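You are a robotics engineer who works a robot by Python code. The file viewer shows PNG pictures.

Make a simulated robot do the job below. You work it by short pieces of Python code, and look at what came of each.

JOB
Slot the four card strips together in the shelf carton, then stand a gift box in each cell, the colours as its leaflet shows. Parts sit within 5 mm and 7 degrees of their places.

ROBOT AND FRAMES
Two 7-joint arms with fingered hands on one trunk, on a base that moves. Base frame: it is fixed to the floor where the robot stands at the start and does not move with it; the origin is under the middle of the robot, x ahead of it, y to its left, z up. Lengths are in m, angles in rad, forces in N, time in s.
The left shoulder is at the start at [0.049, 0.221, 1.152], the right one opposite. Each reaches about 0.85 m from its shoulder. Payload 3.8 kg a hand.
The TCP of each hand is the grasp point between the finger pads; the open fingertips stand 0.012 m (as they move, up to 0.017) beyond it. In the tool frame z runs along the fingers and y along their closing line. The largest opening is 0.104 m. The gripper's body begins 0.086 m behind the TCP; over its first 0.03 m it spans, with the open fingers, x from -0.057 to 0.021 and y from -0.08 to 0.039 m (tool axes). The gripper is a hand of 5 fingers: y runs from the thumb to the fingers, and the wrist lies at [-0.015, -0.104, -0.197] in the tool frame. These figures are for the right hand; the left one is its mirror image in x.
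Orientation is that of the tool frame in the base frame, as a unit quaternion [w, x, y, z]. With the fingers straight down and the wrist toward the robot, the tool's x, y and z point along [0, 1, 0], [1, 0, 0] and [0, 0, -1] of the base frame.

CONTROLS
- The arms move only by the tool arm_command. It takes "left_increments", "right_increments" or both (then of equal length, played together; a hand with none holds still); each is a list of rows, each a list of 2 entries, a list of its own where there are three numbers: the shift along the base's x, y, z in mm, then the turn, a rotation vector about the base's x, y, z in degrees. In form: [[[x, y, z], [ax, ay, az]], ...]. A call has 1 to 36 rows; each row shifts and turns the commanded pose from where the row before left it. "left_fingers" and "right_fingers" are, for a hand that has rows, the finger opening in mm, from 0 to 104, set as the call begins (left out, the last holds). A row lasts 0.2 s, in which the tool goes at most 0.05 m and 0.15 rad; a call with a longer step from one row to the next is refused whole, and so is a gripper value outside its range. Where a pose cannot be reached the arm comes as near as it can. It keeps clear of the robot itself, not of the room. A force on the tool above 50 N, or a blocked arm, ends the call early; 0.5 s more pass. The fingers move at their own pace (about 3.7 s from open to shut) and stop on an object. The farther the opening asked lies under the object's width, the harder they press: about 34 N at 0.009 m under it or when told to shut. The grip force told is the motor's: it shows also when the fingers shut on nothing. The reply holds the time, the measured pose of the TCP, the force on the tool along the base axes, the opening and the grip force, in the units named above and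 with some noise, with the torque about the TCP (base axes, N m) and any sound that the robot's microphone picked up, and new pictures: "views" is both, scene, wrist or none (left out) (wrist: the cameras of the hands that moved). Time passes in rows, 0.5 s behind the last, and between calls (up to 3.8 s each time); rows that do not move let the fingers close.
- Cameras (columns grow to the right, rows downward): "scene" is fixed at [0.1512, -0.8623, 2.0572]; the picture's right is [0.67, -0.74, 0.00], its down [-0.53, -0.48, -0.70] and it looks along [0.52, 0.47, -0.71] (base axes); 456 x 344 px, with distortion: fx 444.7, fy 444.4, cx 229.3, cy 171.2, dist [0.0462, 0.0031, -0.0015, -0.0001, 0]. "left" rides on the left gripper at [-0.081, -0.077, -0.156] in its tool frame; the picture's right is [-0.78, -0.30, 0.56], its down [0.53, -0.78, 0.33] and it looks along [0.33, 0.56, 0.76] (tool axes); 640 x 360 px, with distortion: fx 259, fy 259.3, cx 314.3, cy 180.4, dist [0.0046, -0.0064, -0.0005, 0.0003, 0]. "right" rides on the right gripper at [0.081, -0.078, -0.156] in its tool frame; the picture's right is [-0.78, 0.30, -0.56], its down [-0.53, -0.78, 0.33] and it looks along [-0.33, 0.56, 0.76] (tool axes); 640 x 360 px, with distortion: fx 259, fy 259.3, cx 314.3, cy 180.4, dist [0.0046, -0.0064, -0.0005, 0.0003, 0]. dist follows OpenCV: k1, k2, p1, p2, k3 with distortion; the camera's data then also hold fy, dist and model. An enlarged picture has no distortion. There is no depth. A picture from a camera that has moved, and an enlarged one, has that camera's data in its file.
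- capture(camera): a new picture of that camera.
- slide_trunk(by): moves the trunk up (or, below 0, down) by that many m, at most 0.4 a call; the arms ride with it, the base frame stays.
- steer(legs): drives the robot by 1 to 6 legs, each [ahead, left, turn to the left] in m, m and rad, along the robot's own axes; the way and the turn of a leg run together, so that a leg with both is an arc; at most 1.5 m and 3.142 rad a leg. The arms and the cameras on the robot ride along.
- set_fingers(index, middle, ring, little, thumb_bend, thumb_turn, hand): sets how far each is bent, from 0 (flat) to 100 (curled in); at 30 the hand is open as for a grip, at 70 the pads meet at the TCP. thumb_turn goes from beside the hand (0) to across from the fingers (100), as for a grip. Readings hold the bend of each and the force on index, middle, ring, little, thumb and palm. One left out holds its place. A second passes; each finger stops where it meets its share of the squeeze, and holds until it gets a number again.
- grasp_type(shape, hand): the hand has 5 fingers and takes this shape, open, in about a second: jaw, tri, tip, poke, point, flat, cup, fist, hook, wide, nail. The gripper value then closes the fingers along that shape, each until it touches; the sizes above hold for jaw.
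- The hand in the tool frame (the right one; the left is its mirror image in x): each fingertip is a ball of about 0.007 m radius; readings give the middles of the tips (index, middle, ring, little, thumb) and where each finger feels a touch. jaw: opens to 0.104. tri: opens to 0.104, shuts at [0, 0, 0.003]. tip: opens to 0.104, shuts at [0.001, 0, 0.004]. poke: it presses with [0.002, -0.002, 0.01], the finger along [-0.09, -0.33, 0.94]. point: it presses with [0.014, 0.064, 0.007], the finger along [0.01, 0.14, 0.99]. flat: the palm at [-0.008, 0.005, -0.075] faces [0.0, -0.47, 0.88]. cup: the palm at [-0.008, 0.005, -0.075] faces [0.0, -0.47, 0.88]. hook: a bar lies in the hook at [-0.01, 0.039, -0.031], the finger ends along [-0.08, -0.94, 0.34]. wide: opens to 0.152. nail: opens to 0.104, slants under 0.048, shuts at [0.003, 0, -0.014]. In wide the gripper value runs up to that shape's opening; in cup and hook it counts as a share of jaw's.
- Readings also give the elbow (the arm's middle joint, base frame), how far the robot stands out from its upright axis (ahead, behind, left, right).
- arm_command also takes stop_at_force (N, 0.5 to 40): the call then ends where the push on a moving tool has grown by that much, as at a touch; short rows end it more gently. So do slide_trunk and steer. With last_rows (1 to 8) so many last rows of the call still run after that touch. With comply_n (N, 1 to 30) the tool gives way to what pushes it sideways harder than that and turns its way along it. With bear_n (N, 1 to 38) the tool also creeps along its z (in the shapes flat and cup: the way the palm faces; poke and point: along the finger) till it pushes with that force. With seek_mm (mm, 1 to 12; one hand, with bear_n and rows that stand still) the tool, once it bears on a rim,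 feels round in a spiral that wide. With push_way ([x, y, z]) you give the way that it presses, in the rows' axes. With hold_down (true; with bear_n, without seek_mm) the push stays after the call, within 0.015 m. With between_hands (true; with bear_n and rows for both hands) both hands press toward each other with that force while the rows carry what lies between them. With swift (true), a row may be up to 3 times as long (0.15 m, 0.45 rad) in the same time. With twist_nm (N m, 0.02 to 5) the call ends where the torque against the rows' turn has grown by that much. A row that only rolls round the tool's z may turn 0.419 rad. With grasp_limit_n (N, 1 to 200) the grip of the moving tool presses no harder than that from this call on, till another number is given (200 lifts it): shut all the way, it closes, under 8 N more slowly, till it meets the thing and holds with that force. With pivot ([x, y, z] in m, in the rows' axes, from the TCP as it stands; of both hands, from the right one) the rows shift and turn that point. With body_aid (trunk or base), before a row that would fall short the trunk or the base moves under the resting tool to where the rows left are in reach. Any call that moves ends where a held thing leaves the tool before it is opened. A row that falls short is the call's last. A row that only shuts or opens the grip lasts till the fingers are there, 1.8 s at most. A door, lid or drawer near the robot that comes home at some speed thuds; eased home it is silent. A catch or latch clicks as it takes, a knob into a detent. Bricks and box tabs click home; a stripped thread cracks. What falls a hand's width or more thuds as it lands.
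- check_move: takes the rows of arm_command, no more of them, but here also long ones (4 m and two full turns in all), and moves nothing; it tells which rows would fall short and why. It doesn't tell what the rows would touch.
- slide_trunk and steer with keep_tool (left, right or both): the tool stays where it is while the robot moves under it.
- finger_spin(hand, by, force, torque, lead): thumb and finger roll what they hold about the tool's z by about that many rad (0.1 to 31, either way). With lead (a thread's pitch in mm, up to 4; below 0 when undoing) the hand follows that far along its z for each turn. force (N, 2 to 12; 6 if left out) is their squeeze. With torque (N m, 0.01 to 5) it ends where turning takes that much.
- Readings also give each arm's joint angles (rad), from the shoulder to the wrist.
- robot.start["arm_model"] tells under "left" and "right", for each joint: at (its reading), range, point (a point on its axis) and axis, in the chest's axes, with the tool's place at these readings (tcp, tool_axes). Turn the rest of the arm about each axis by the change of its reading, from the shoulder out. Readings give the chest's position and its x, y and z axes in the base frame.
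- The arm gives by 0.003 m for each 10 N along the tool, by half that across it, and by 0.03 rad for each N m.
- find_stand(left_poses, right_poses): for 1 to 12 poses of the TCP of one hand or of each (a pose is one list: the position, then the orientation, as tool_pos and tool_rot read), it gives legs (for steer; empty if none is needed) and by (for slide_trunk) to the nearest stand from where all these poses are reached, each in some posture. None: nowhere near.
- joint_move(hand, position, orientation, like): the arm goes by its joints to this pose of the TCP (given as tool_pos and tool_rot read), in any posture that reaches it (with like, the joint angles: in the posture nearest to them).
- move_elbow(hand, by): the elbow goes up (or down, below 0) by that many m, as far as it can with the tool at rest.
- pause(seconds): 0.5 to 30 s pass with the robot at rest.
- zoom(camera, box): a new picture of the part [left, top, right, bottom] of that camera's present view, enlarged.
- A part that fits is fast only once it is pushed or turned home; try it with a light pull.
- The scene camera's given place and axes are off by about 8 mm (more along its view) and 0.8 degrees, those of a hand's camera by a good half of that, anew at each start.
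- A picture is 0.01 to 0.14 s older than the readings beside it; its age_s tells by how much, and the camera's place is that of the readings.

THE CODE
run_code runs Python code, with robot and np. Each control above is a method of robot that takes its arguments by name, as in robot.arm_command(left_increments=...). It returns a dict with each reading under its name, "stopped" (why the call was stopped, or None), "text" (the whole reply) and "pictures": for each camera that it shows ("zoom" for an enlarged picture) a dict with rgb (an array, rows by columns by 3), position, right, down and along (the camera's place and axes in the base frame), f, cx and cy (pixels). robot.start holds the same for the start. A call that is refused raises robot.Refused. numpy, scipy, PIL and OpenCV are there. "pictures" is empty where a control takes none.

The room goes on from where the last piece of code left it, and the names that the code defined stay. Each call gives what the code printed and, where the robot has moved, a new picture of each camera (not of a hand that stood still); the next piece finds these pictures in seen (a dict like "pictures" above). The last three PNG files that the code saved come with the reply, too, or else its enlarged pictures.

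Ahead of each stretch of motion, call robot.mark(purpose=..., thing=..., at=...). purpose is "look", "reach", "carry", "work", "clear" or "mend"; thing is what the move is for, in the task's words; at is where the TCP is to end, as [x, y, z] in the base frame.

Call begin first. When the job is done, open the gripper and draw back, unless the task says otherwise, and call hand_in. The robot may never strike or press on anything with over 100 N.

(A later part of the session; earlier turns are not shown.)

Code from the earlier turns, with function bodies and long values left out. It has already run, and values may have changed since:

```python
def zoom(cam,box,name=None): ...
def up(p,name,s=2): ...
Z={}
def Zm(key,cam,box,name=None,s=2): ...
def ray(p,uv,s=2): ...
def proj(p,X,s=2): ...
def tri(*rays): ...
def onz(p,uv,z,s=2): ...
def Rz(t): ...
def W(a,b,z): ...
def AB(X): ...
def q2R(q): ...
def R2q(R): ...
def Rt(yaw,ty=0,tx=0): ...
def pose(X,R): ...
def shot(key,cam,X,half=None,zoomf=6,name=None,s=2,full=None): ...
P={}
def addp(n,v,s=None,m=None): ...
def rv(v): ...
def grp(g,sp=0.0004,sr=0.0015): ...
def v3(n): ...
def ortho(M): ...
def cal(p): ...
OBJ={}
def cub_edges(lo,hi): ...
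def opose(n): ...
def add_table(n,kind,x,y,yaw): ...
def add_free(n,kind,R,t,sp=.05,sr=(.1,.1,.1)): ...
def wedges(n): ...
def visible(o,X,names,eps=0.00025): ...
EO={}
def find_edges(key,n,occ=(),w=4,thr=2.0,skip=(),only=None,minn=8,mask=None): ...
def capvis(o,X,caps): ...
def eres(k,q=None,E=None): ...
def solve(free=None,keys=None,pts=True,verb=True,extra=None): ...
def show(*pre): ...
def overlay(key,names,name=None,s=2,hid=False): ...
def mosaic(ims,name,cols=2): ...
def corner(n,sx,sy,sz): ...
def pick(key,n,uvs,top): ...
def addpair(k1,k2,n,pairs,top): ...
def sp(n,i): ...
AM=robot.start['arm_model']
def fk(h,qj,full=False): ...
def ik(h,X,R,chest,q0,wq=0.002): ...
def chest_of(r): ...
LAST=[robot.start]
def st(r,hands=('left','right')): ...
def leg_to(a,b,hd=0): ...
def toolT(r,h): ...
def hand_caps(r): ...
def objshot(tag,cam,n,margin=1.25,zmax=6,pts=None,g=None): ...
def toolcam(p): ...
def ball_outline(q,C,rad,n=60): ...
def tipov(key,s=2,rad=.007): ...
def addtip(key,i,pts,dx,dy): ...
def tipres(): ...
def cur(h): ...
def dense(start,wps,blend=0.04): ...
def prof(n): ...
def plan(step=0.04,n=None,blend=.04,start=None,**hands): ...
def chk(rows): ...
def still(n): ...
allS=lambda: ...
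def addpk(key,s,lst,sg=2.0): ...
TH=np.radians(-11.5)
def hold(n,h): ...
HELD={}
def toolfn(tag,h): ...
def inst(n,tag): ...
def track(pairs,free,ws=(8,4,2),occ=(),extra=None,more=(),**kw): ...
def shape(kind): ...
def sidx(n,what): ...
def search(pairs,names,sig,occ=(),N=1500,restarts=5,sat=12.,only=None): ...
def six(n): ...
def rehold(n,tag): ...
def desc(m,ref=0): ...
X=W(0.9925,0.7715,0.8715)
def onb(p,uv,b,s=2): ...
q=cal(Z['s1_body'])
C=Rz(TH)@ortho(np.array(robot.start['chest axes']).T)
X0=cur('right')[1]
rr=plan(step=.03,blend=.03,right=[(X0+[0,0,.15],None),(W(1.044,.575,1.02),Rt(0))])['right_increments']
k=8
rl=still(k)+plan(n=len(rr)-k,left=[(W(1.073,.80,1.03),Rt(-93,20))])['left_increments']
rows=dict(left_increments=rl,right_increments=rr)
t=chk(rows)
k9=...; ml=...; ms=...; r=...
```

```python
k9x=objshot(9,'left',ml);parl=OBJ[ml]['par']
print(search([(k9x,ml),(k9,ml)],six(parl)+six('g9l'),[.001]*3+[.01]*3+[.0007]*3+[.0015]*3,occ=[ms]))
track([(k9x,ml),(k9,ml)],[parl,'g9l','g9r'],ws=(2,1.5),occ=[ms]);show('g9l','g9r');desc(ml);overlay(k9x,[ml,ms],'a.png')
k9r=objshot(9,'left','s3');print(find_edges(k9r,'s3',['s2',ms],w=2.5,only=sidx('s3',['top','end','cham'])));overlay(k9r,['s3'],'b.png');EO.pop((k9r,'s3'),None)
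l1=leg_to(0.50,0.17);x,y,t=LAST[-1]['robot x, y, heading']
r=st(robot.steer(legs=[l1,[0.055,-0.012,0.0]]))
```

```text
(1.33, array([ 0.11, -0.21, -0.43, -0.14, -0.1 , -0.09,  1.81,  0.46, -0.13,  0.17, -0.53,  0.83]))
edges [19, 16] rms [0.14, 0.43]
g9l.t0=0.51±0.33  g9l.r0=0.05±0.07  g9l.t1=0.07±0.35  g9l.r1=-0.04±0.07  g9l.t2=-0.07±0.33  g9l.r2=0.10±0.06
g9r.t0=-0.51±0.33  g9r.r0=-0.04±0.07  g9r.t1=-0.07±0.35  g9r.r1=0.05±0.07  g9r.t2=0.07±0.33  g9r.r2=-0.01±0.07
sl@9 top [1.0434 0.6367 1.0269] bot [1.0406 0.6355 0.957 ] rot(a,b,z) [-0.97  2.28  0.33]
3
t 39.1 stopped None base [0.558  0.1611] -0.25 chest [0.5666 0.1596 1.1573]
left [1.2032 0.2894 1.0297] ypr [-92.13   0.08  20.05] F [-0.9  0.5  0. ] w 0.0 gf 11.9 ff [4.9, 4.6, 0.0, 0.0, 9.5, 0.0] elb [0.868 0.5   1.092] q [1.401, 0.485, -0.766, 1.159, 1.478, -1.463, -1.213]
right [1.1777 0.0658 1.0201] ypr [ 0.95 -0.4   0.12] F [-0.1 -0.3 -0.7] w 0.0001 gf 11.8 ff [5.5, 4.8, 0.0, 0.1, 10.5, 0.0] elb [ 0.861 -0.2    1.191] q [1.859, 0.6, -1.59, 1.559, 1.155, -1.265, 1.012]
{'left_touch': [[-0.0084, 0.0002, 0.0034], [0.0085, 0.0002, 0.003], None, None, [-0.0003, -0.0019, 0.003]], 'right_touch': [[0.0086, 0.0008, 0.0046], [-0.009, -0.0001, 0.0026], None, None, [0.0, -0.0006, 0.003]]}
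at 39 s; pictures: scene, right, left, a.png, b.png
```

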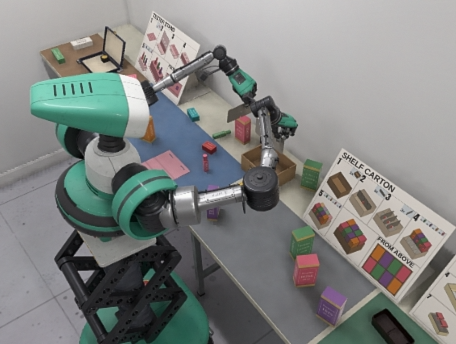

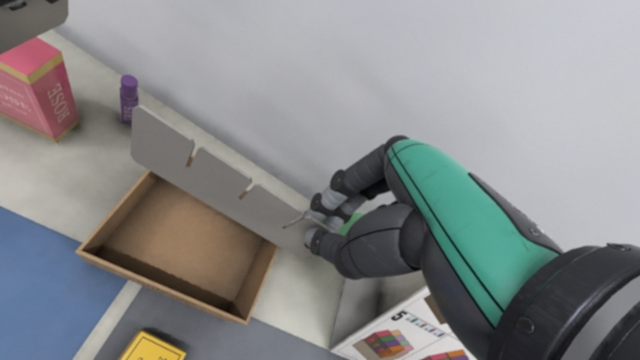

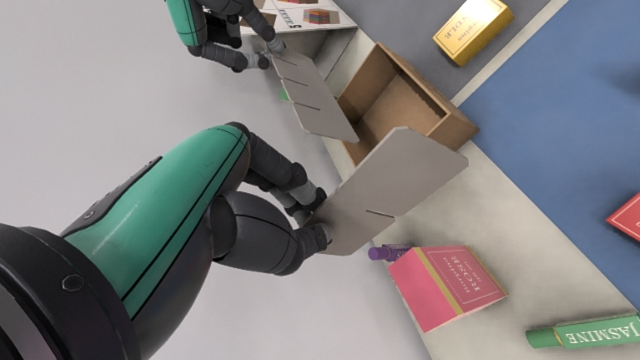

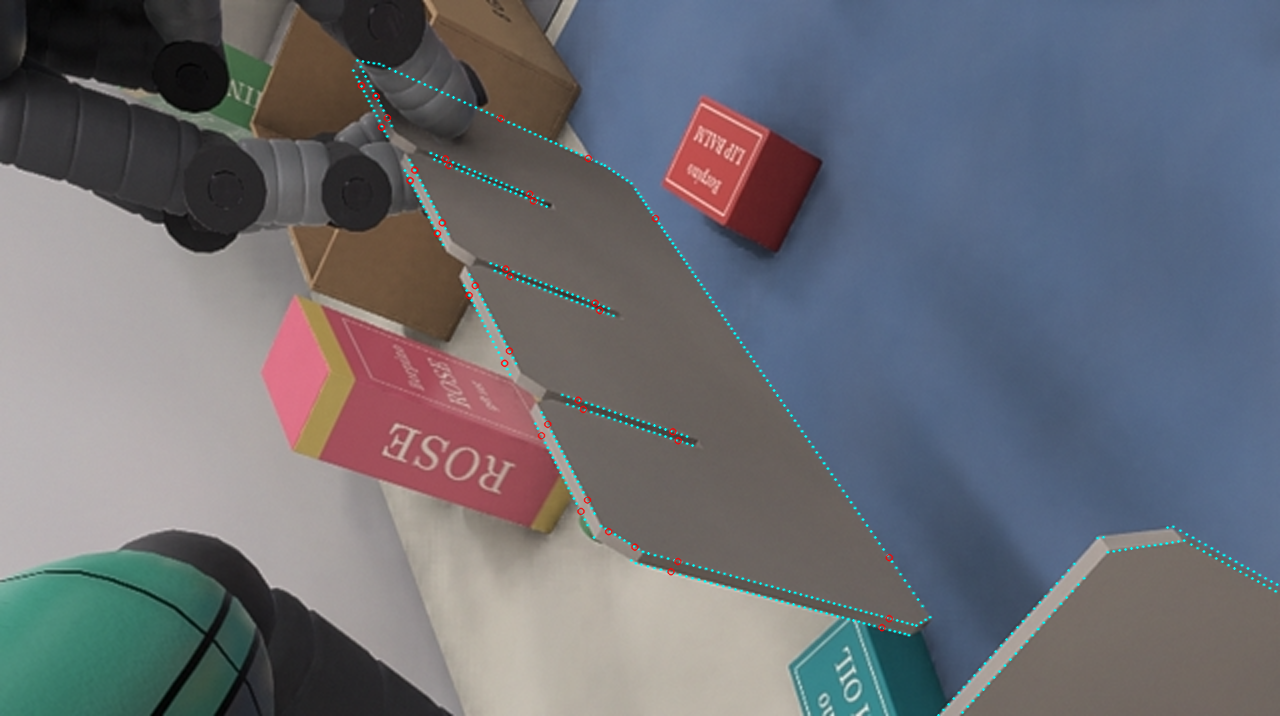

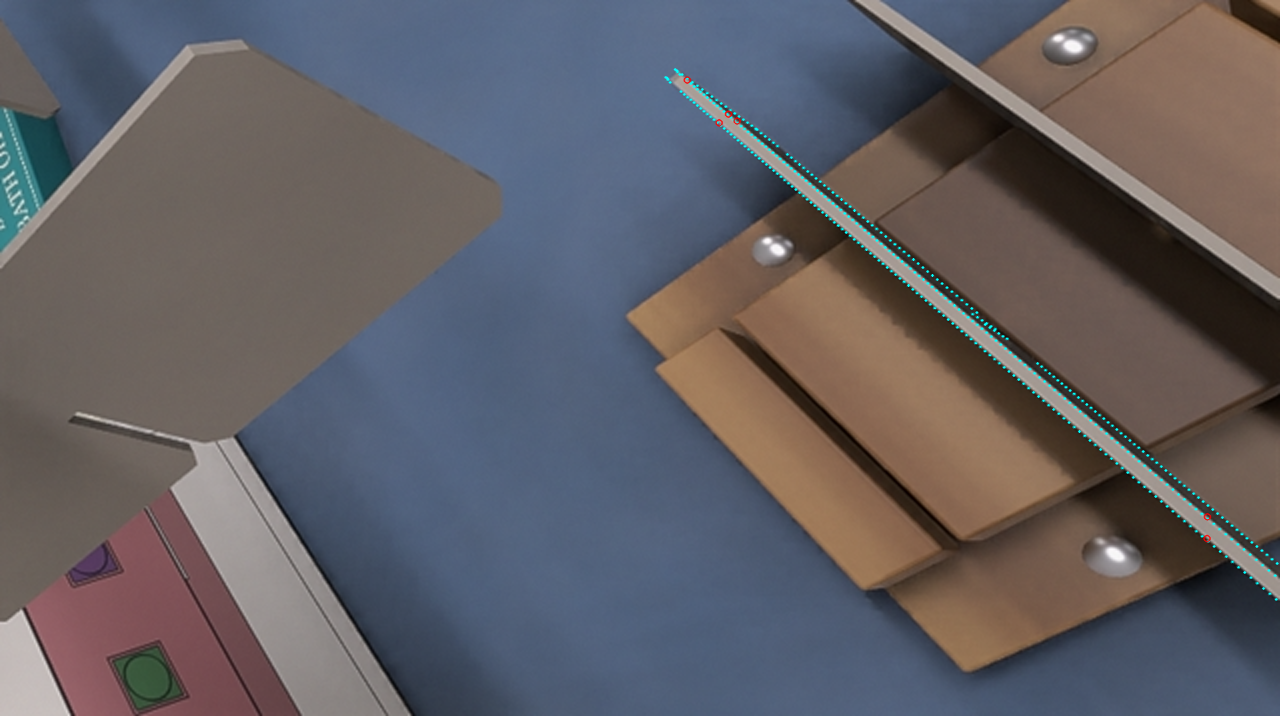

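```python
src5=r'''
def look(tag,stat,held={},loose={},sig=1.0,occ=(),pic=True):
    # stat/held/loose: object -> cameras ('l','r','s')
    CN={'l':'left','r':'right','s':'scene'};M={};pars={}
    for n in held: M[n],pars[n]=rehold(n,tag)
    for n in loose:
        R,t=opose(NOW[n]);M[n]=f'{n}~{tag}_';pars[n]=M[n];add_free(M[n],OBJ[n]['kind'],R,t,.003,(.05,.05,.05));NOW[n]=M[n]
    oc=list(stat)+list(M.values())+list(occ);allp=[];gs=set()
    for c in 'lrs':
        pr=[(objshot(tag,CN[c],n,margin=1.12),n) for n in stat if c in stat[n]]
        if not pr:continue
        if c!='s':
            g=f'g{tag}{c}';gs.add(g+'.');print(g,search(pr,six(g),[.0007]*3+[.0015]*3,occ=oc,restarts=3));track(pr,[g+'.'],ws=(2,1.5),occ=oc)
        allp+=pr
    for n,cs in list(loose.items())+list(held.items()):
        pr=[(objshot(tag,CN[c],M[n],margin=1.15),M[n]) for c in cs];gs|={f'g{tag}{c}.' for c in cs if c!='s'}
        print(n,search(pr,six(pars[n]),np.array([.001]*3+[.012,.025,.02])*sig,occ=oc,restarts=4));allp+=pr
    track(allp,list(gs)+[p+'.' for p in pars.values()],ws=(2.5,1.5),occ=oc);show(*sorted(gs))
    if pic: mosaic([overlay(k,oc,s=1.5) for k,n in allp],'a.png')
    return M
NOW={}
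def target(h,m,R,t):
    Ro,to=opose(m);D=R@Ro.T;Rh,th=OBJ[m]['T']();return (t+D@(th-to),D@Rh)
def cart(x,y,z):
    R,t=opose(CART[0]);return t+R@np.array([x,y,z])
def cartR(deg=0): return opose(CART[0])[0]@Rz(np.radians(deg))
CART=['carton']
'''
open('look.py','w').write(src5);exec(src5)
M=look(10,{'carton':'lr','roseB':'lr'},{'sl':'lr','s1':'l'})
solve();show('scene','left','right','zt','box','c.','carton','g10','s.')
desc(M['sl']);desc(M['s1'],-90);print(AB(cart(0,0,P['c.h'])))
```

```text
g10l (1.22, array([-0.82, -0.17,  1.15, -0.37, -0.95,  1.61]))
edges [14, 8] rms [0.56, 0.64]
g10r (1.22, array([-0.41,  1.25,  0.23,  0.24, -0.29,  1.  ]))
edges [11, 7] rms [0.65, 0.49]
sl (1.02, array([-0.43,  2.97,  1.2 , -0.99,  0.79, -2.42]))
s1 (1.18, array([ 0.54, -1.23,  0.31, -0.76,  0.35, -2.07]))
edges [15, 9, 11, 7, 19, 16, 10] rms [0.62, 0.76, 0.65, 0.54, 0.2, 0.23, 0.44]
g10l.t0=0.08±0.20  g10l.r0=-0.04±0.03  g10l.t1=-0.00±0.14  g10l.r1=0.02±0.04  g10l.t2=0.62±0.14  g10l.r2=0.10±0.02
g10r.t0=-0.84±0.19  g10r.r0=0.12±0.04  g10r.t1=0.50±0.23  g10r.r1=-0.12±0.04  g10r.t2=0.12±0.12  g10r.r2=0.07±0.02
cost 768.8 n 1298
scene.t0=-7.47±0.88  scene.r0=0.78±0.02  scene.t1=-4.72±0.85  scene.r1=-0.16±0.03  scene.t2=-4.84±2.32  scene.r2=0.42±0.02  scene.f=3.04±1.31
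left.t0=-1.14±0.36  left.r0=-0.01±0.04  left.t1=3.40±0.26  left.r1=0.10±0.04  left.t2=2.77±0.51  left.r2=-0.25±0.04  left.f=-2.50±0.54
right.t0=-4.01±0.32  right.r0=-0.40±0.04  right.t1=-3.19±0.31  right.r1=-0.23±0.04  right.t2=-5.91±0.56  right.r2=0.23±0.04  right.f=-1.71±0.72
zt=801.59±0.56
box.l=61.49±0.05  box.w=36.71±0.03  box.h=121.61±0.12
c.a=135.83±0.14  c.b=171.76±0.12  c.h=75.67±0.14  c.t=3.05±0.06  c.fl=3.36±0.40
carton.x=1178.71±0.34  carton.y=-116.46±0.31  carton.yaw=-11.50±0.04
g10r.t0=-0.51±0.28  g10r.r0=0.11±0.05  g10r.t1=0.30±0.29  g10r.r1=-0.10±0.05  g10r.t2=0.20±0.23  g10r.r2=0.02±0.04  g10l.t0=-0.14±0.30  g10l.r0=-0.04±0.04  g10l.t1=-0.11±0.30  g10l.r1=-0.03±0.05  g10l.t2=0.77±0.23  g10l.r2=0.04±0.04
s.t=2.13±0.02  s.h=69.91±0.14  s.long=164.46±0.13  s.short=129.39±0.12  s.w=2.69±0.05  s.p=41.97±0.05  s.c=6.00±2.00  s.base=7.31±0.28
sl@10 top [1.1798 0.1266 1.0277] bot [1.1758 0.1245 0.9579] rot(a,b,z) [-1.81  3.25 -1.82]
s1@10 top [1.1756 0.2895 1.0405] bot [1.1754 0.2991 0.9713] rot(a,b,z) [ 7.89  0.2  -1.35]
[1.1783 0.1209 0.8773]
at 39 s; pictures: none, as the robot has not moved
```

View /workdir/runs/start0/a.png

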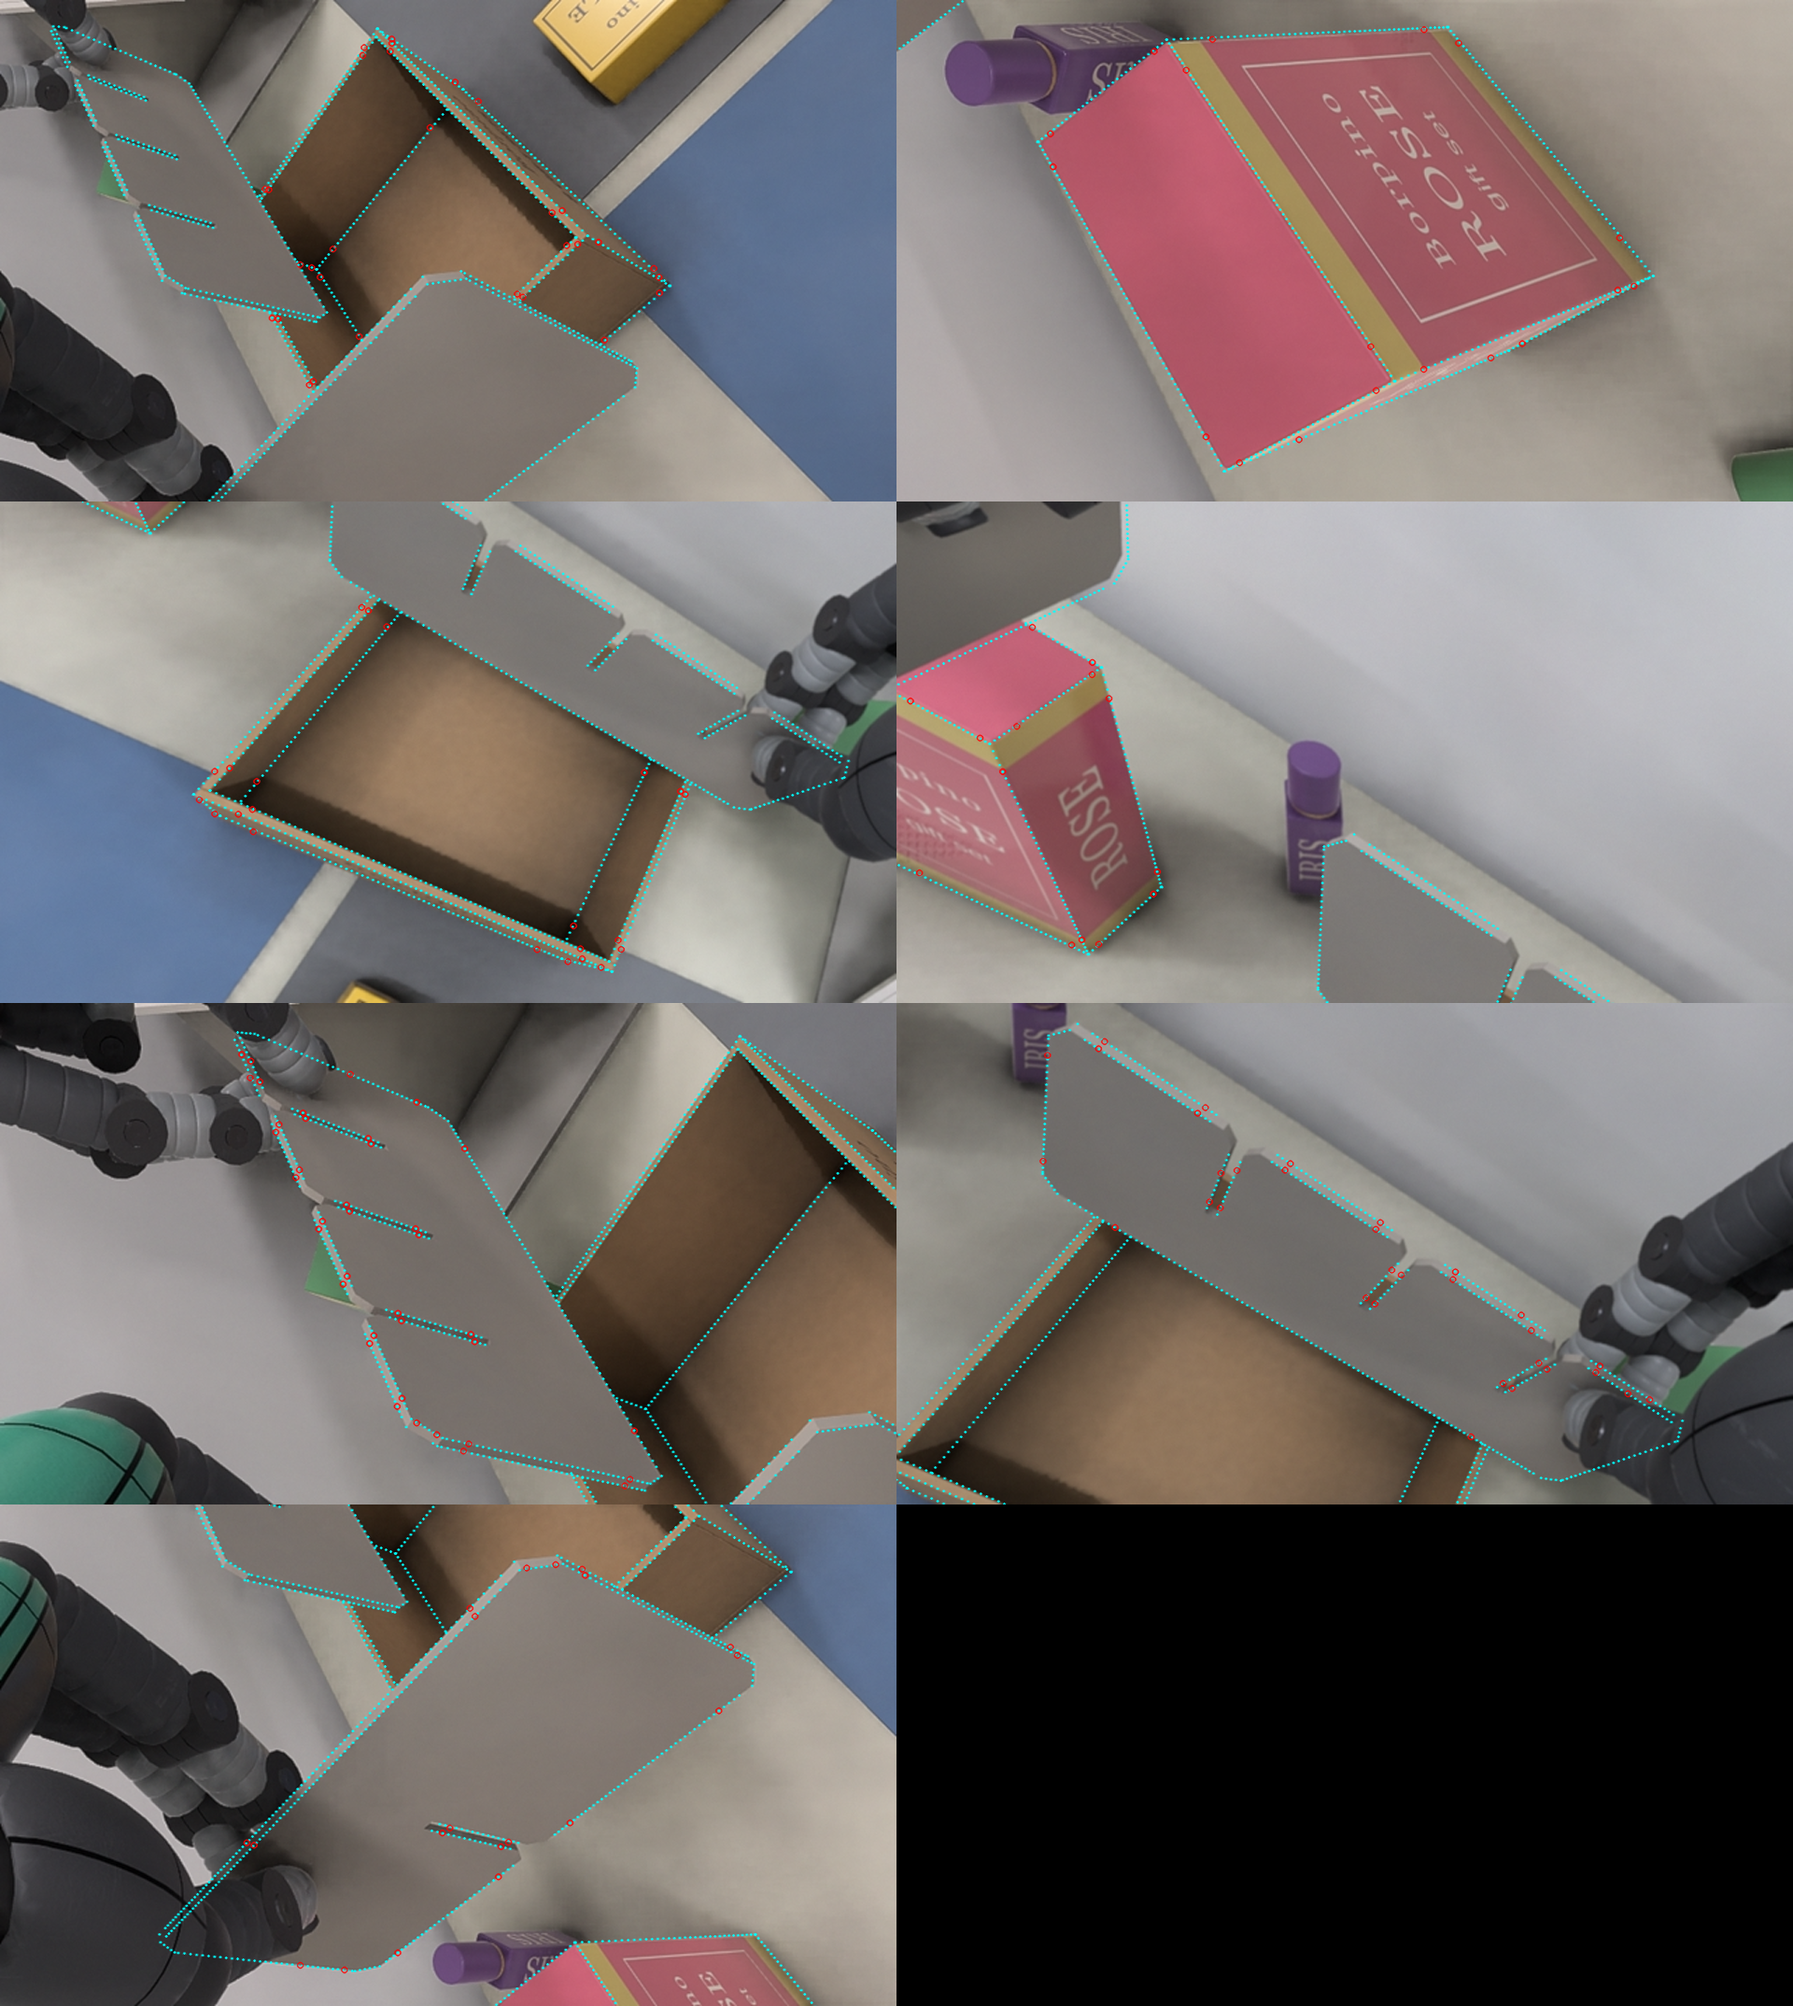

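```python
exec(open('look.py').read().replace("overlay(k,oc,s=1.5) for k,n in allp],'a.png')","overlay(k,oc,s=1) for k,n in allp],'a.png')"))
tr=target('right',M['sl'],cartR(),cart(0,0,P['c.h']+.004+P['s.h']));tl=target('left',M['s1'],cartR(-90),cart(0,0.135,0.215))
robot.mark(purpose='carry',thing='long strip',at=list(tr[0]-[0,0,.076]))
rows=plan(step=.016,right=[(tr[0]+[0,0,.02],tr[1]),tr],left=[tl]);t=chk(rows)
if t.startswith('every'):
    r=st(robot.arm_command(**rows))
    M=look(11,{'carton':'lr'},{'sl':'lr','s1':'l'});desc(M['sl']);desc(M['s1'],-90);print(AB(cart(0,0,P['c.h'])))
```

```text
7 rows: every row is in reach
left fingertips at the last pose, as now bent (base frame): [[1.225, 0.006, 1.0], [1.241, 0.002, 1.006], [1.236, 0.022, 1.076], [1.246, 0.023, 1.085], [1.235, 0.016, 1.004]]
right fingertips at the last pose, as now bent (base frame): [[1.174, -0.168, 0.938], [1.171, -0.185, 0.938], [1.154, -0.201, 1.006], [1.151, -0.213, 1.01], [1.16, -0.174, 0.938]]
t 40.9 stopped None base [0.5579 0.1611] -0.25 chest [0.5671 0.1593 1.1571]
left [1.2071 0.2552 1.005 ] ypr [-90.85  -7.49  20.55] F [ 0.4 -0.2 -1.2] w 0.0 gf 12.0 ff [4.8, 5.2, 0.0, 0.0, 10.0, 0.1] elb [0.863 0.495 1.064] q [1.302, 0.459, -0.724, 1.189, 1.503, -1.34, -1.194]
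right [1.1784 0.0597 0.943 ] ypr [ 2.75 -3.42  2.05] F [ 0.4  0.2 -0.5] w 0.0001 gf 12.3 ff [5.4, 5.1, 0.0, 0.0, 10.4, 0.0] elb [ 0.853 -0.219  1.157] q [1.73, 0.667, -1.655, 1.639, 0.983, -1.086, 1.107]
{'left_touch': [[-0.0087, 0.0006, 0.0027], [0.0087, -0.0005, 0.0029], None, None, [0.0003, -0.0018, 0.0029]], 'right_touch': [[0.0081, 0.0009, 0.0035], [-0.0089, -0.0002, 0.0026], None, None, [0.0003, -0.0011, 0.0031]], "left joints allow a turn about the tool's z of": [0.873, -3.316], "right joints allow a turn about the tool's z of": [1.92, -1.92]}
g11l (1.31, array([ 1.17, -0.14,  0.41, -0.69, -2.37,  0.55]))
edges [15] rms [0.54]
g11r (1.28, array([-0.88,  0.77,  0.57, -0.95, -0.97,  0.3 ]))
edges [14] rms [0.53]
sl (1.54, array([-0.25, -0.88, -0.31,  0.35,  0.18,  0.75]))
s1 (1.24, array([-0.32, -0.47, -0.38,  0.84, -0.47,  0.32]))
edges [15, 14, 16, 17, 10] rms [0.55, 0.52, 0.08, 0.18, 0.19]
g11l.t0=0.75±0.23  g11l.r0=-0.06±0.04  g11l.t1=-0.04±0.22  g11l.r1=-0.23±0.05  g11l.t2=0.54±0.26  g11l.r2=0.03±0.04
g11r.t0=-0.52±0.20  g11r.r0=-0.01±0.05  g11r.t1=0.37±0.24  g11r.r1=-0.06±0.05  g11r.t2=0.32±0.14  g11r.r2=-0.01±0.04
sl@11 top [1.178  0.1215 0.9521] bot [1.1774 0.1219 0.8822] rot(a,b,z) [0.31 0.5  0.82]
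s1@11 top [1.1786 0.2557 1.0163] bot [1.1797 0.2555 0.9464] rot(a,b,z) [-0.16 -0.9   0.55]
[1.1783 0.1209 0.8773]
at 41 s; pictures: scene, right, left, a.png
```

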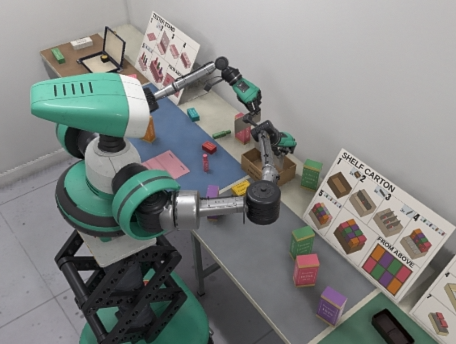

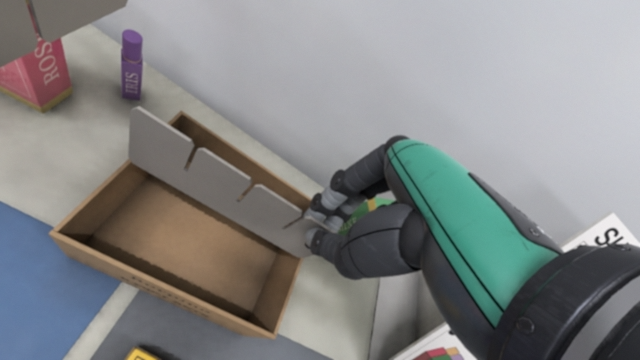

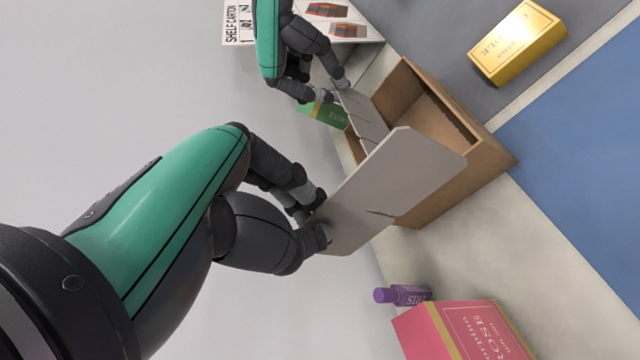

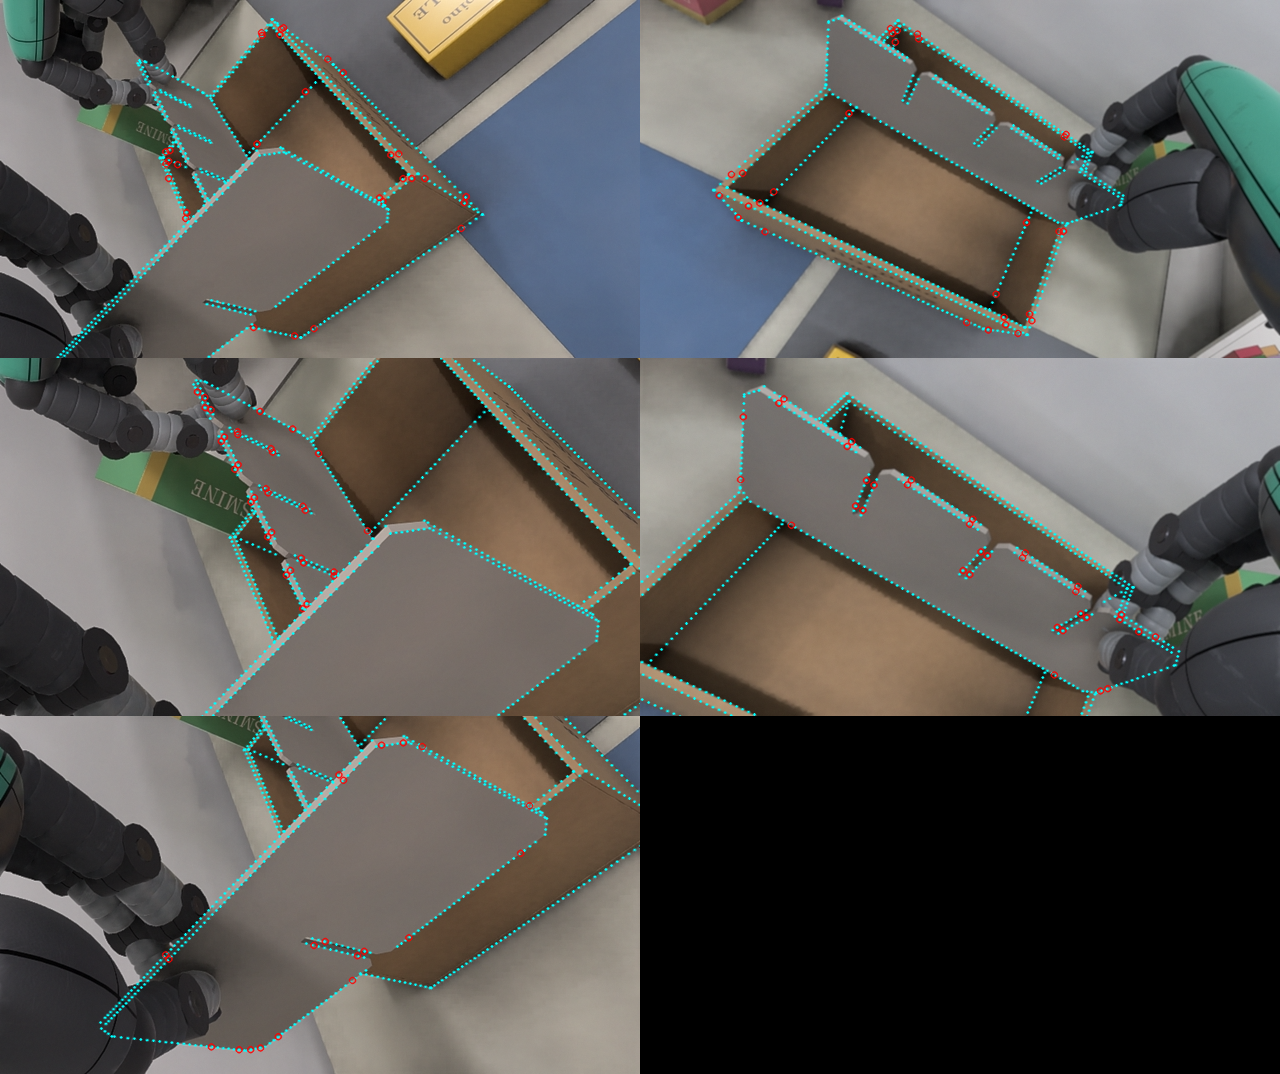

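```python
def startof(*ms): return {HELD[m.split('@')[0]]:OBJ[m]['T']() for m in ms}
ZS=0.003+P['s.h']
t1=target('right',M['sl'],cartR(),cart(0,0,P['c.h']+P['s.h']-.002));t2=target('right',M['sl'],cartR(),cart(0,0,ZS+.004))
rows=plan(step=.006,blend=.002,start=startof(M['sl']),right=[t1,t2]);t=chk(rows)
r=st(robot.arm_command(**rows,stop_at_force=4),['right'])
M=look(12,{'carton':'lr'},{'sl':'lr','s1':'l'});desc(M['sl']);desc(M['s1'],-90);print(AB(cart(0,0,ZS)))
```

```text
15 rows: every row is in reach
right fingertips at the last pose, as now bent (base frame): [[1.174, -0.169, 0.865], [1.17, -0.186, 0.865], [1.152, -0.201, 0.933], [1.149, -0.213, 0.937], [1.16, -0.175, 0.866]]
t 44.6 stopped None base [0.5579 0.1612] -0.25 chest [0.5661 0.1587 1.1575]
right [1.1792 0.0593 0.8682] ypr [ 1.87 -4.21  1.25] F [-0.9 -0.5 -0.1] w 0.0001 gf 11.9 ff [5.5, 5.1, 0.0, 0.1, 10.5, 0.0] elb [ 0.857 -0.211  1.128] q [1.614, 0.641, -1.717, 1.604, 0.817, -0.998, 1.218]
{'left_touch': [[-0.0092, 0.0003, 0.0039], [0.0086, -0.0006, 0.0034], None, None, [-0.0014, -0.002, 0.0032]], 'right_touch': [[0.0084, 0.0008, 0.0035], [-0.0088, 0.0005, 0.0028], None, None, [0.0003, -0.0011, 0.0027]], "right joints allow a turn about the tool's z of": [1.92, -1.92]}
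g12l (1.15, array([ 1.53, -0.42,  0.67, -0.14, -1.14,  1.02]))
edges [15] rms [0.6]
g12r (1.21, array([ 1.21,  0.14,  0.78, -0.19, -2.01,  0.06]))
edges [15] rms [0.61]
sl (1.27, array([-0.03, -0.16, -0.25,  0.19,  0.06,  0.02]))
s1 (1.28, array([-0.47,  0.3 ,  0.14,  0.21, -0.16,  0.51]))
edges [15, 15, 8, 17, 10] rms [0.6, 0.6, 0.12, 0.23, 0.18]
g12l.t0=0.51±0.26  g12l.r0=-0.07±0.05  g12l.t1=0.10±0.24  g12l.r1=-0.25±0.06  g12l.t2=0.38±0.29  g12l.r2=0.05±0.04
g12r.t0=0.66±0.16  g12r.r0=-0.02±0.06  g12r.t1=0.16±0.22  g12r.r1=-0.24±0.05  g12r.t2=0.19±0.14  g12r.r2=0.02±0.03
sl@12 top [1.1794 0.1208 0.8777] bot [1.1795 0.1205 0.8078] rot(a,b,z) [-0.23 -0.14 -0.11]
s1@12 top [1.1782 0.256  1.0161] bot [1.1794 0.2555 0.9462] rot(a,b,z) [-0.41 -1.    1.12]
[1.1783 0.1209 0.8745]
at 45 s; pictures: scene, right, a.png
```

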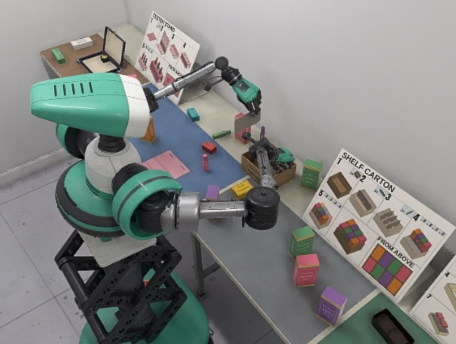

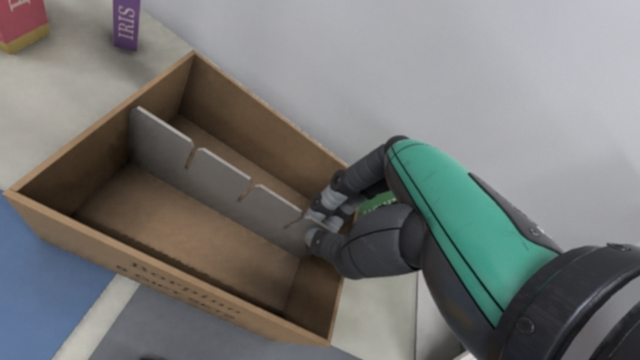

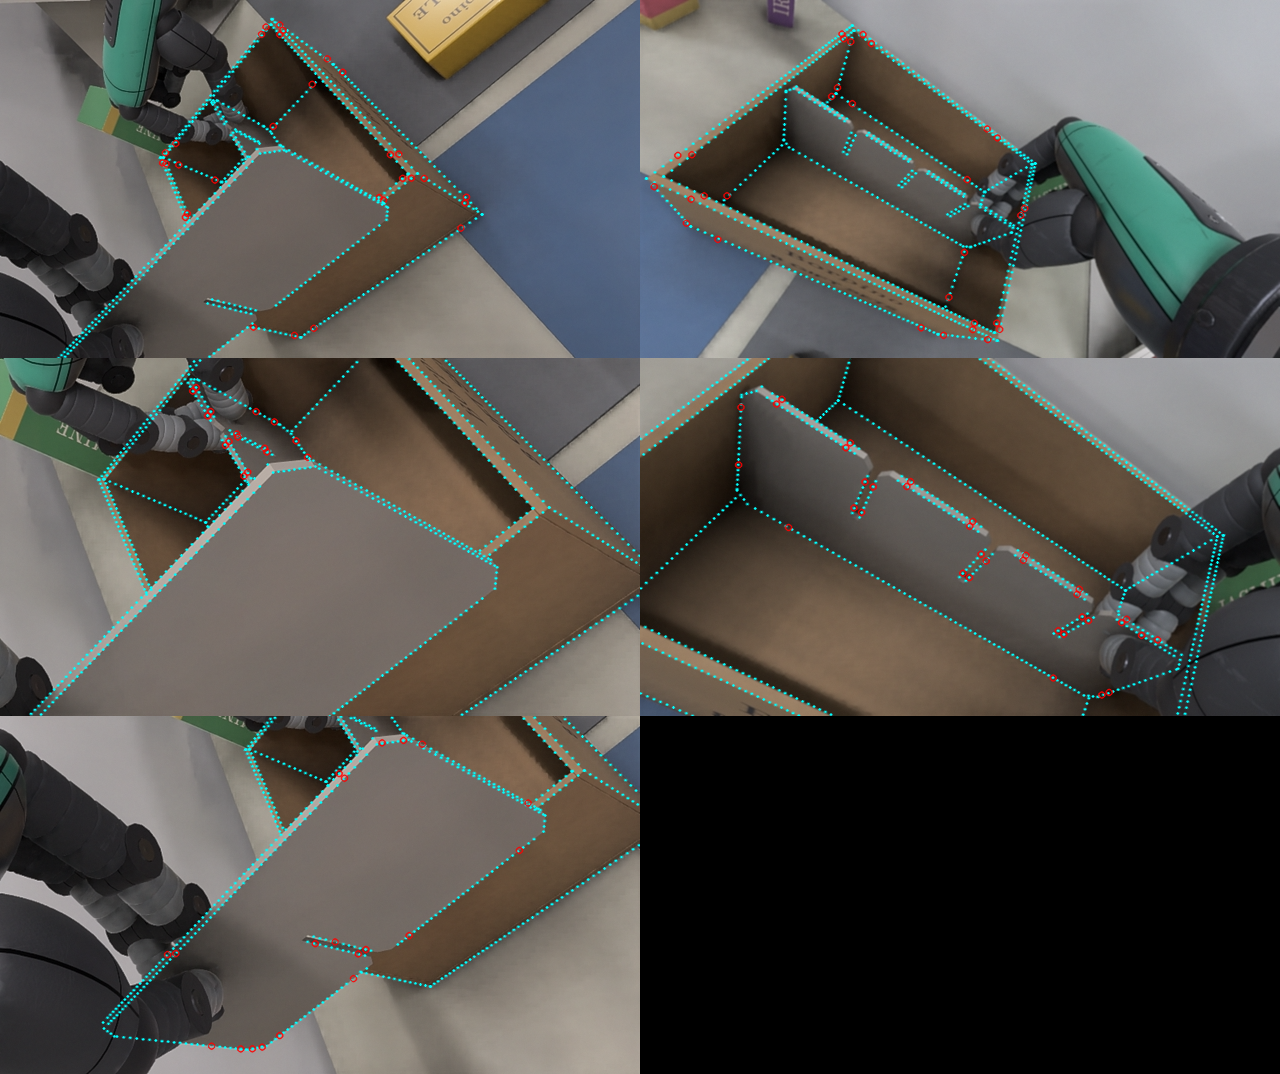

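```python
PT=P['s.p']
tr=target('right',M['sl'],cartR(),cart(0,0,ZS-.0004));tl=target('left',M['s1'],cartR(-90),cart(0,PT,P['c.h']+P['s.h']+.004))
robot.mark(purpose='carry',thing='first cross strip',at=list(tl[0]-[0,0,.076]))
rows=plan(step=.016,blend=.02,start=startof(M['sl'],M['s1']),right=[tr],left=[(tl[0]+W(0,.01,.018),tl[1]),tl]);t=chk(rows)
if t.startswith('every'):
    r=st(robot.arm_command(**rows))
    M=look(13,{'carton':'lr'},{'sl':'lr','s1':'lr'});desc(M['sl']);desc(M['s1'],-90);print(AB(cart(0,PT,ZS)))
```

```text
10 rows: every row is in reach
left fingertips at the last pose, as now bent (base frame): [[1.206, -0.086, 0.935], [1.222, -0.089, 0.941], [1.219, -0.07, 1.011], [1.228, -0.07, 1.019], [1.215, -0.076, 0.938]]
right fingertips at the last pose, as now bent (base frame): [[1.173, -0.169, 0.862], [1.169, -0.186, 0.861], [1.151, -0.201, 0.929], [1.148, -0.213, 0.933], [1.159, -0.175, 0.862]]
t 47.1 stopped None base [0.5579 0.1611] -0.25 chest [0.566  0.1586 1.1575]
left [1.2068 0.1613 0.9403] ypr [-91.69  -7.44  19.56] F [ 0.4 -0.2 -0.2] w 0.0 gf 12.5 ff [5.0, 4.8, 0.0, 0.0, 9.9, 0.0] elb [0.873 0.44  1.041] q [1.248, 0.271, -0.808, 1.096, 1.396, -1.197, -1.178]
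right [1.1777 0.059  0.8651] ypr [ 1.7  -4.18  1.58] F [-0.3 -0.1  0.2] w 0.0001 gf 12.3 ff [5.3, 5.0, 0.0, 0.1, 10.5, 0.0] elb [ 0.855 -0.216  1.124] q [1.607, 0.644, -1.716, 1.607, 0.812, -0.991, 1.223]
{'left_touch': [[-0.0096, 0.0007, 0.0037], [0.0081, 0.0, 0.0029], None, None, [-0.0011, -0.0024, 0.0031]], 'right_touch': [[0.0078, 0.0017, 0.004], [-0.0088, 0.0001, 0.0027], None, None, [-0.0002, -0.0014, 0.0032]], "left joints allow a turn about the tool's z of": [0.698, -3.316], "right joints allow a turn about the tool's z of": [1.222, -1.92]}
g13l (1.27, array([-0.69,  0.1 ,  0.21,  0.68, -0.93,  0.64]))
edges [16] rms [0.59]
g13r (1.21, array([ 0.42,  1.37,  0.42,  0.6 , -1.74,  0.04]))
edges [13] rms [0.6]
sl (1.26, array([ 0.08, -0.45, -0.89, -0.34, -0.01, -0.14]))
s1 (1.47, array([-0.2 , -0.09, -0.34,  0.12, -0.05,  0.1 ]))
edges [16, 13, 7, 16, 10, 9] rms [0.59, 0.57, 0.2, 0.24, 0.17, 0.27]
g13l.t0=-0.58±0.18  g13l.r0=0.03±0.05  g13l.t1=0.35±0.17  g13l.r1=-0.15±0.05  g13l.t2=0.14±0.20  g13l.r2=0.00±0.03
g13r.t0=0.22±0.14  g13r.r0=0.08±0.06  g13r.t1=0.79±0.20  g13r.r1=-0.13±0.05  g13r.t2=0.49±0.13  g13r.r2=-0.01±0.03
sl@13 top [1.178 0.121 0.875] bot [1.1779 0.1207 0.8051] rot(a,b,z) [-0.21  0.08 -0.26]
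s1@13 top [1.1794 0.1631 0.9516] bot [1.1796 0.1628 0.8817] rot(a,b,z) [-0.27 -0.1   0.1 ]
[1.1783 0.1628 0.8745]
at 47 s; pictures: scene, right, left, a.png
```

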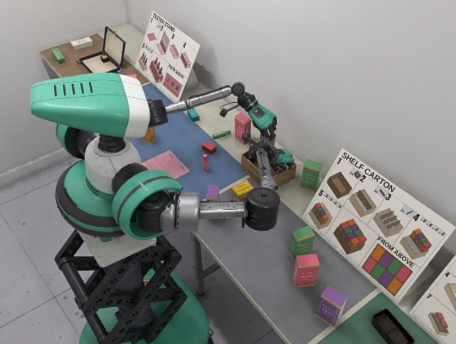

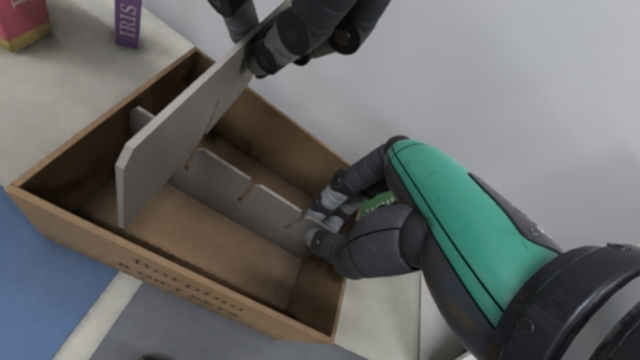

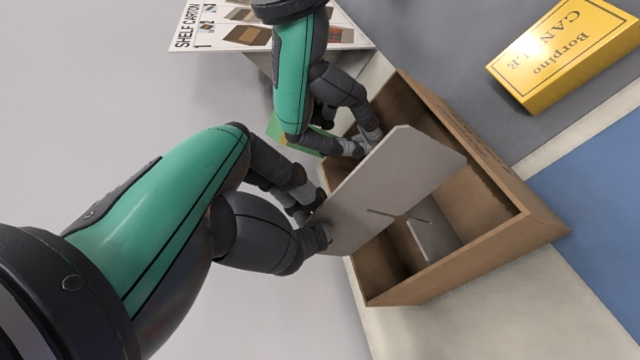

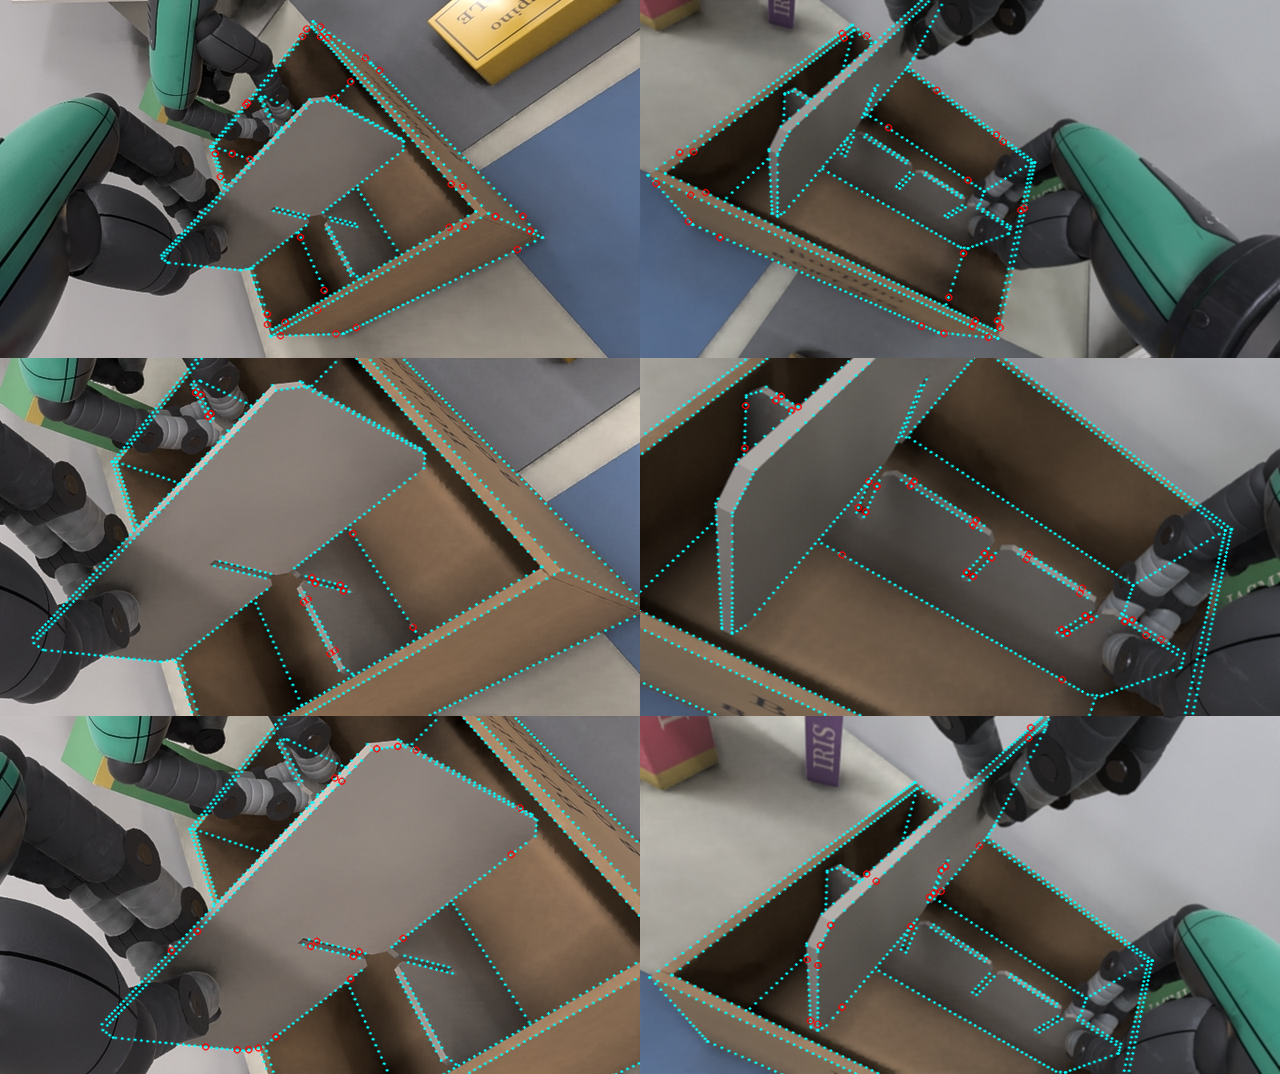

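```python
t1=target('left',M['s1'],cartR(-90),cart(0,PT,P['c.h']+P['s.h']-.001));t2=target('left',M['s1'],cartR(-90),cart(0,PT,ZS))
robot.mark(purpose='work',thing='first cross strip into the long strip',at=list(t2[0]))
rows=plan(step=.005,blend=.002,start=startof(M['s1']),left=[t1,t2]);t=chk(rows)
r=st(robot.arm_command(**rows,stop_at_force=5))
M=look(14,{'carton':'lr'},{'sl':'lr','s1':'lr'});desc(M['sl']);desc(M['s1'],-90);print(AB(cart(0,PT,ZS)))
```

```text
19 rows: every row is in reach
left fingertips at the last pose, as now bent (base frame): [[1.205, -0.086, 0.858], [1.22, -0.089, 0.864], [1.218, -0.07, 0.934], [1.227, -0.071, 0.942], [1.214, -0.076, 0.861]]
t 51.4 stopped None base [0.5579 0.1611] -0.25 chest [0.5659 0.1586 1.158 ]
left [1.2054 0.1617 0.8652] ypr [-91.61  -7.13  19.27] F [ 0.1 -0.4 -1.3] w 0.0 gf 11.8 ff [5.0, 4.9, 0.1, 0.1, 9.6, 0.0] elb [0.861 0.433 1.017] q [1.155, 0.255, -0.848, 1.021, 1.405, -1.091, -1.286]
right [1.1777 0.059  0.865 ] ypr [ 1.7  -4.18  1.58] F [ 0.7 -0.4  1.3] w 0.0001 gf 12.4 ff [5.2, 5.2, 0.0, 0.0, 10.4, 0.1] elb [ 0.855 -0.215  1.122] q [1.606, 0.644, -1.717, 1.606, 0.812, -0.991, 1.223]
{'left_touch': [[-0.0096, -0.0003, 0.0039], [0.0083, 0.0007, 0.0036], None, None, [-0.0014, -0.0025, 0.0028]], 'right_touch': [[0.0078, 0.0, 0.0047], [-0.0077, 0.0, 0.0028], None, None, [0.0001, -0.0025, 0.0032]], "left joints allow a turn about the tool's z of": [0.524, -2.443]}
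g14l (1.06, array([ 4.97,  1.82,  0.54, -1.3 , -2.5 , -2.02]))
edges [13] rms [0.94]
g14r (1.07, array([ 2.02,  1.27,  0.37, -0.08, -2.07, -3.57]))
edges [14] rms [0.7]
sl (1.22, array([-0.16, -1.13, -0.66,  0.8 , -0.48,  0.39]))
s1 (1.54, array([-0.3 , -0.45, -0.73, -0.76,  0.41, -0.35]))
edges [13, 14, 12, 15, 4, 5] rms [0.83, 0.72, 0.56, 0.39, 0.53, 0.55]
g14l.t0=2.08±0.19  g14l.r0=-0.13±0.05  g14l.t1=1.21±0.17  g14l.r1=-0.28±0.06  g14l.t2=0.40±0.20  g14l.r2=0.09±0.04
g14r.t0=1.02±0.17  g14r.r0=0.23±0.06  g14r.t1=0.17±0.22  g14r.r1=-0.23±0.06  g14r.t2=0.64±0.14  g14r.r2=-0.40±0.04
sl@14 top [1.1782 0.1201 0.8752] bot [1.1789 0.1209 0.8053] rot(a,b,z) [ 0.64 -0.55 -0.13]
s1@14 top [1.1786 0.1622 0.8761] bot [1.1779 0.1625 0.8062] rot(a,b,z) [ 0.28  0.58 -0.1 ]
[1.1783 0.1628 0.8745]
at 51 s; pictures: scene, left, a.png
```

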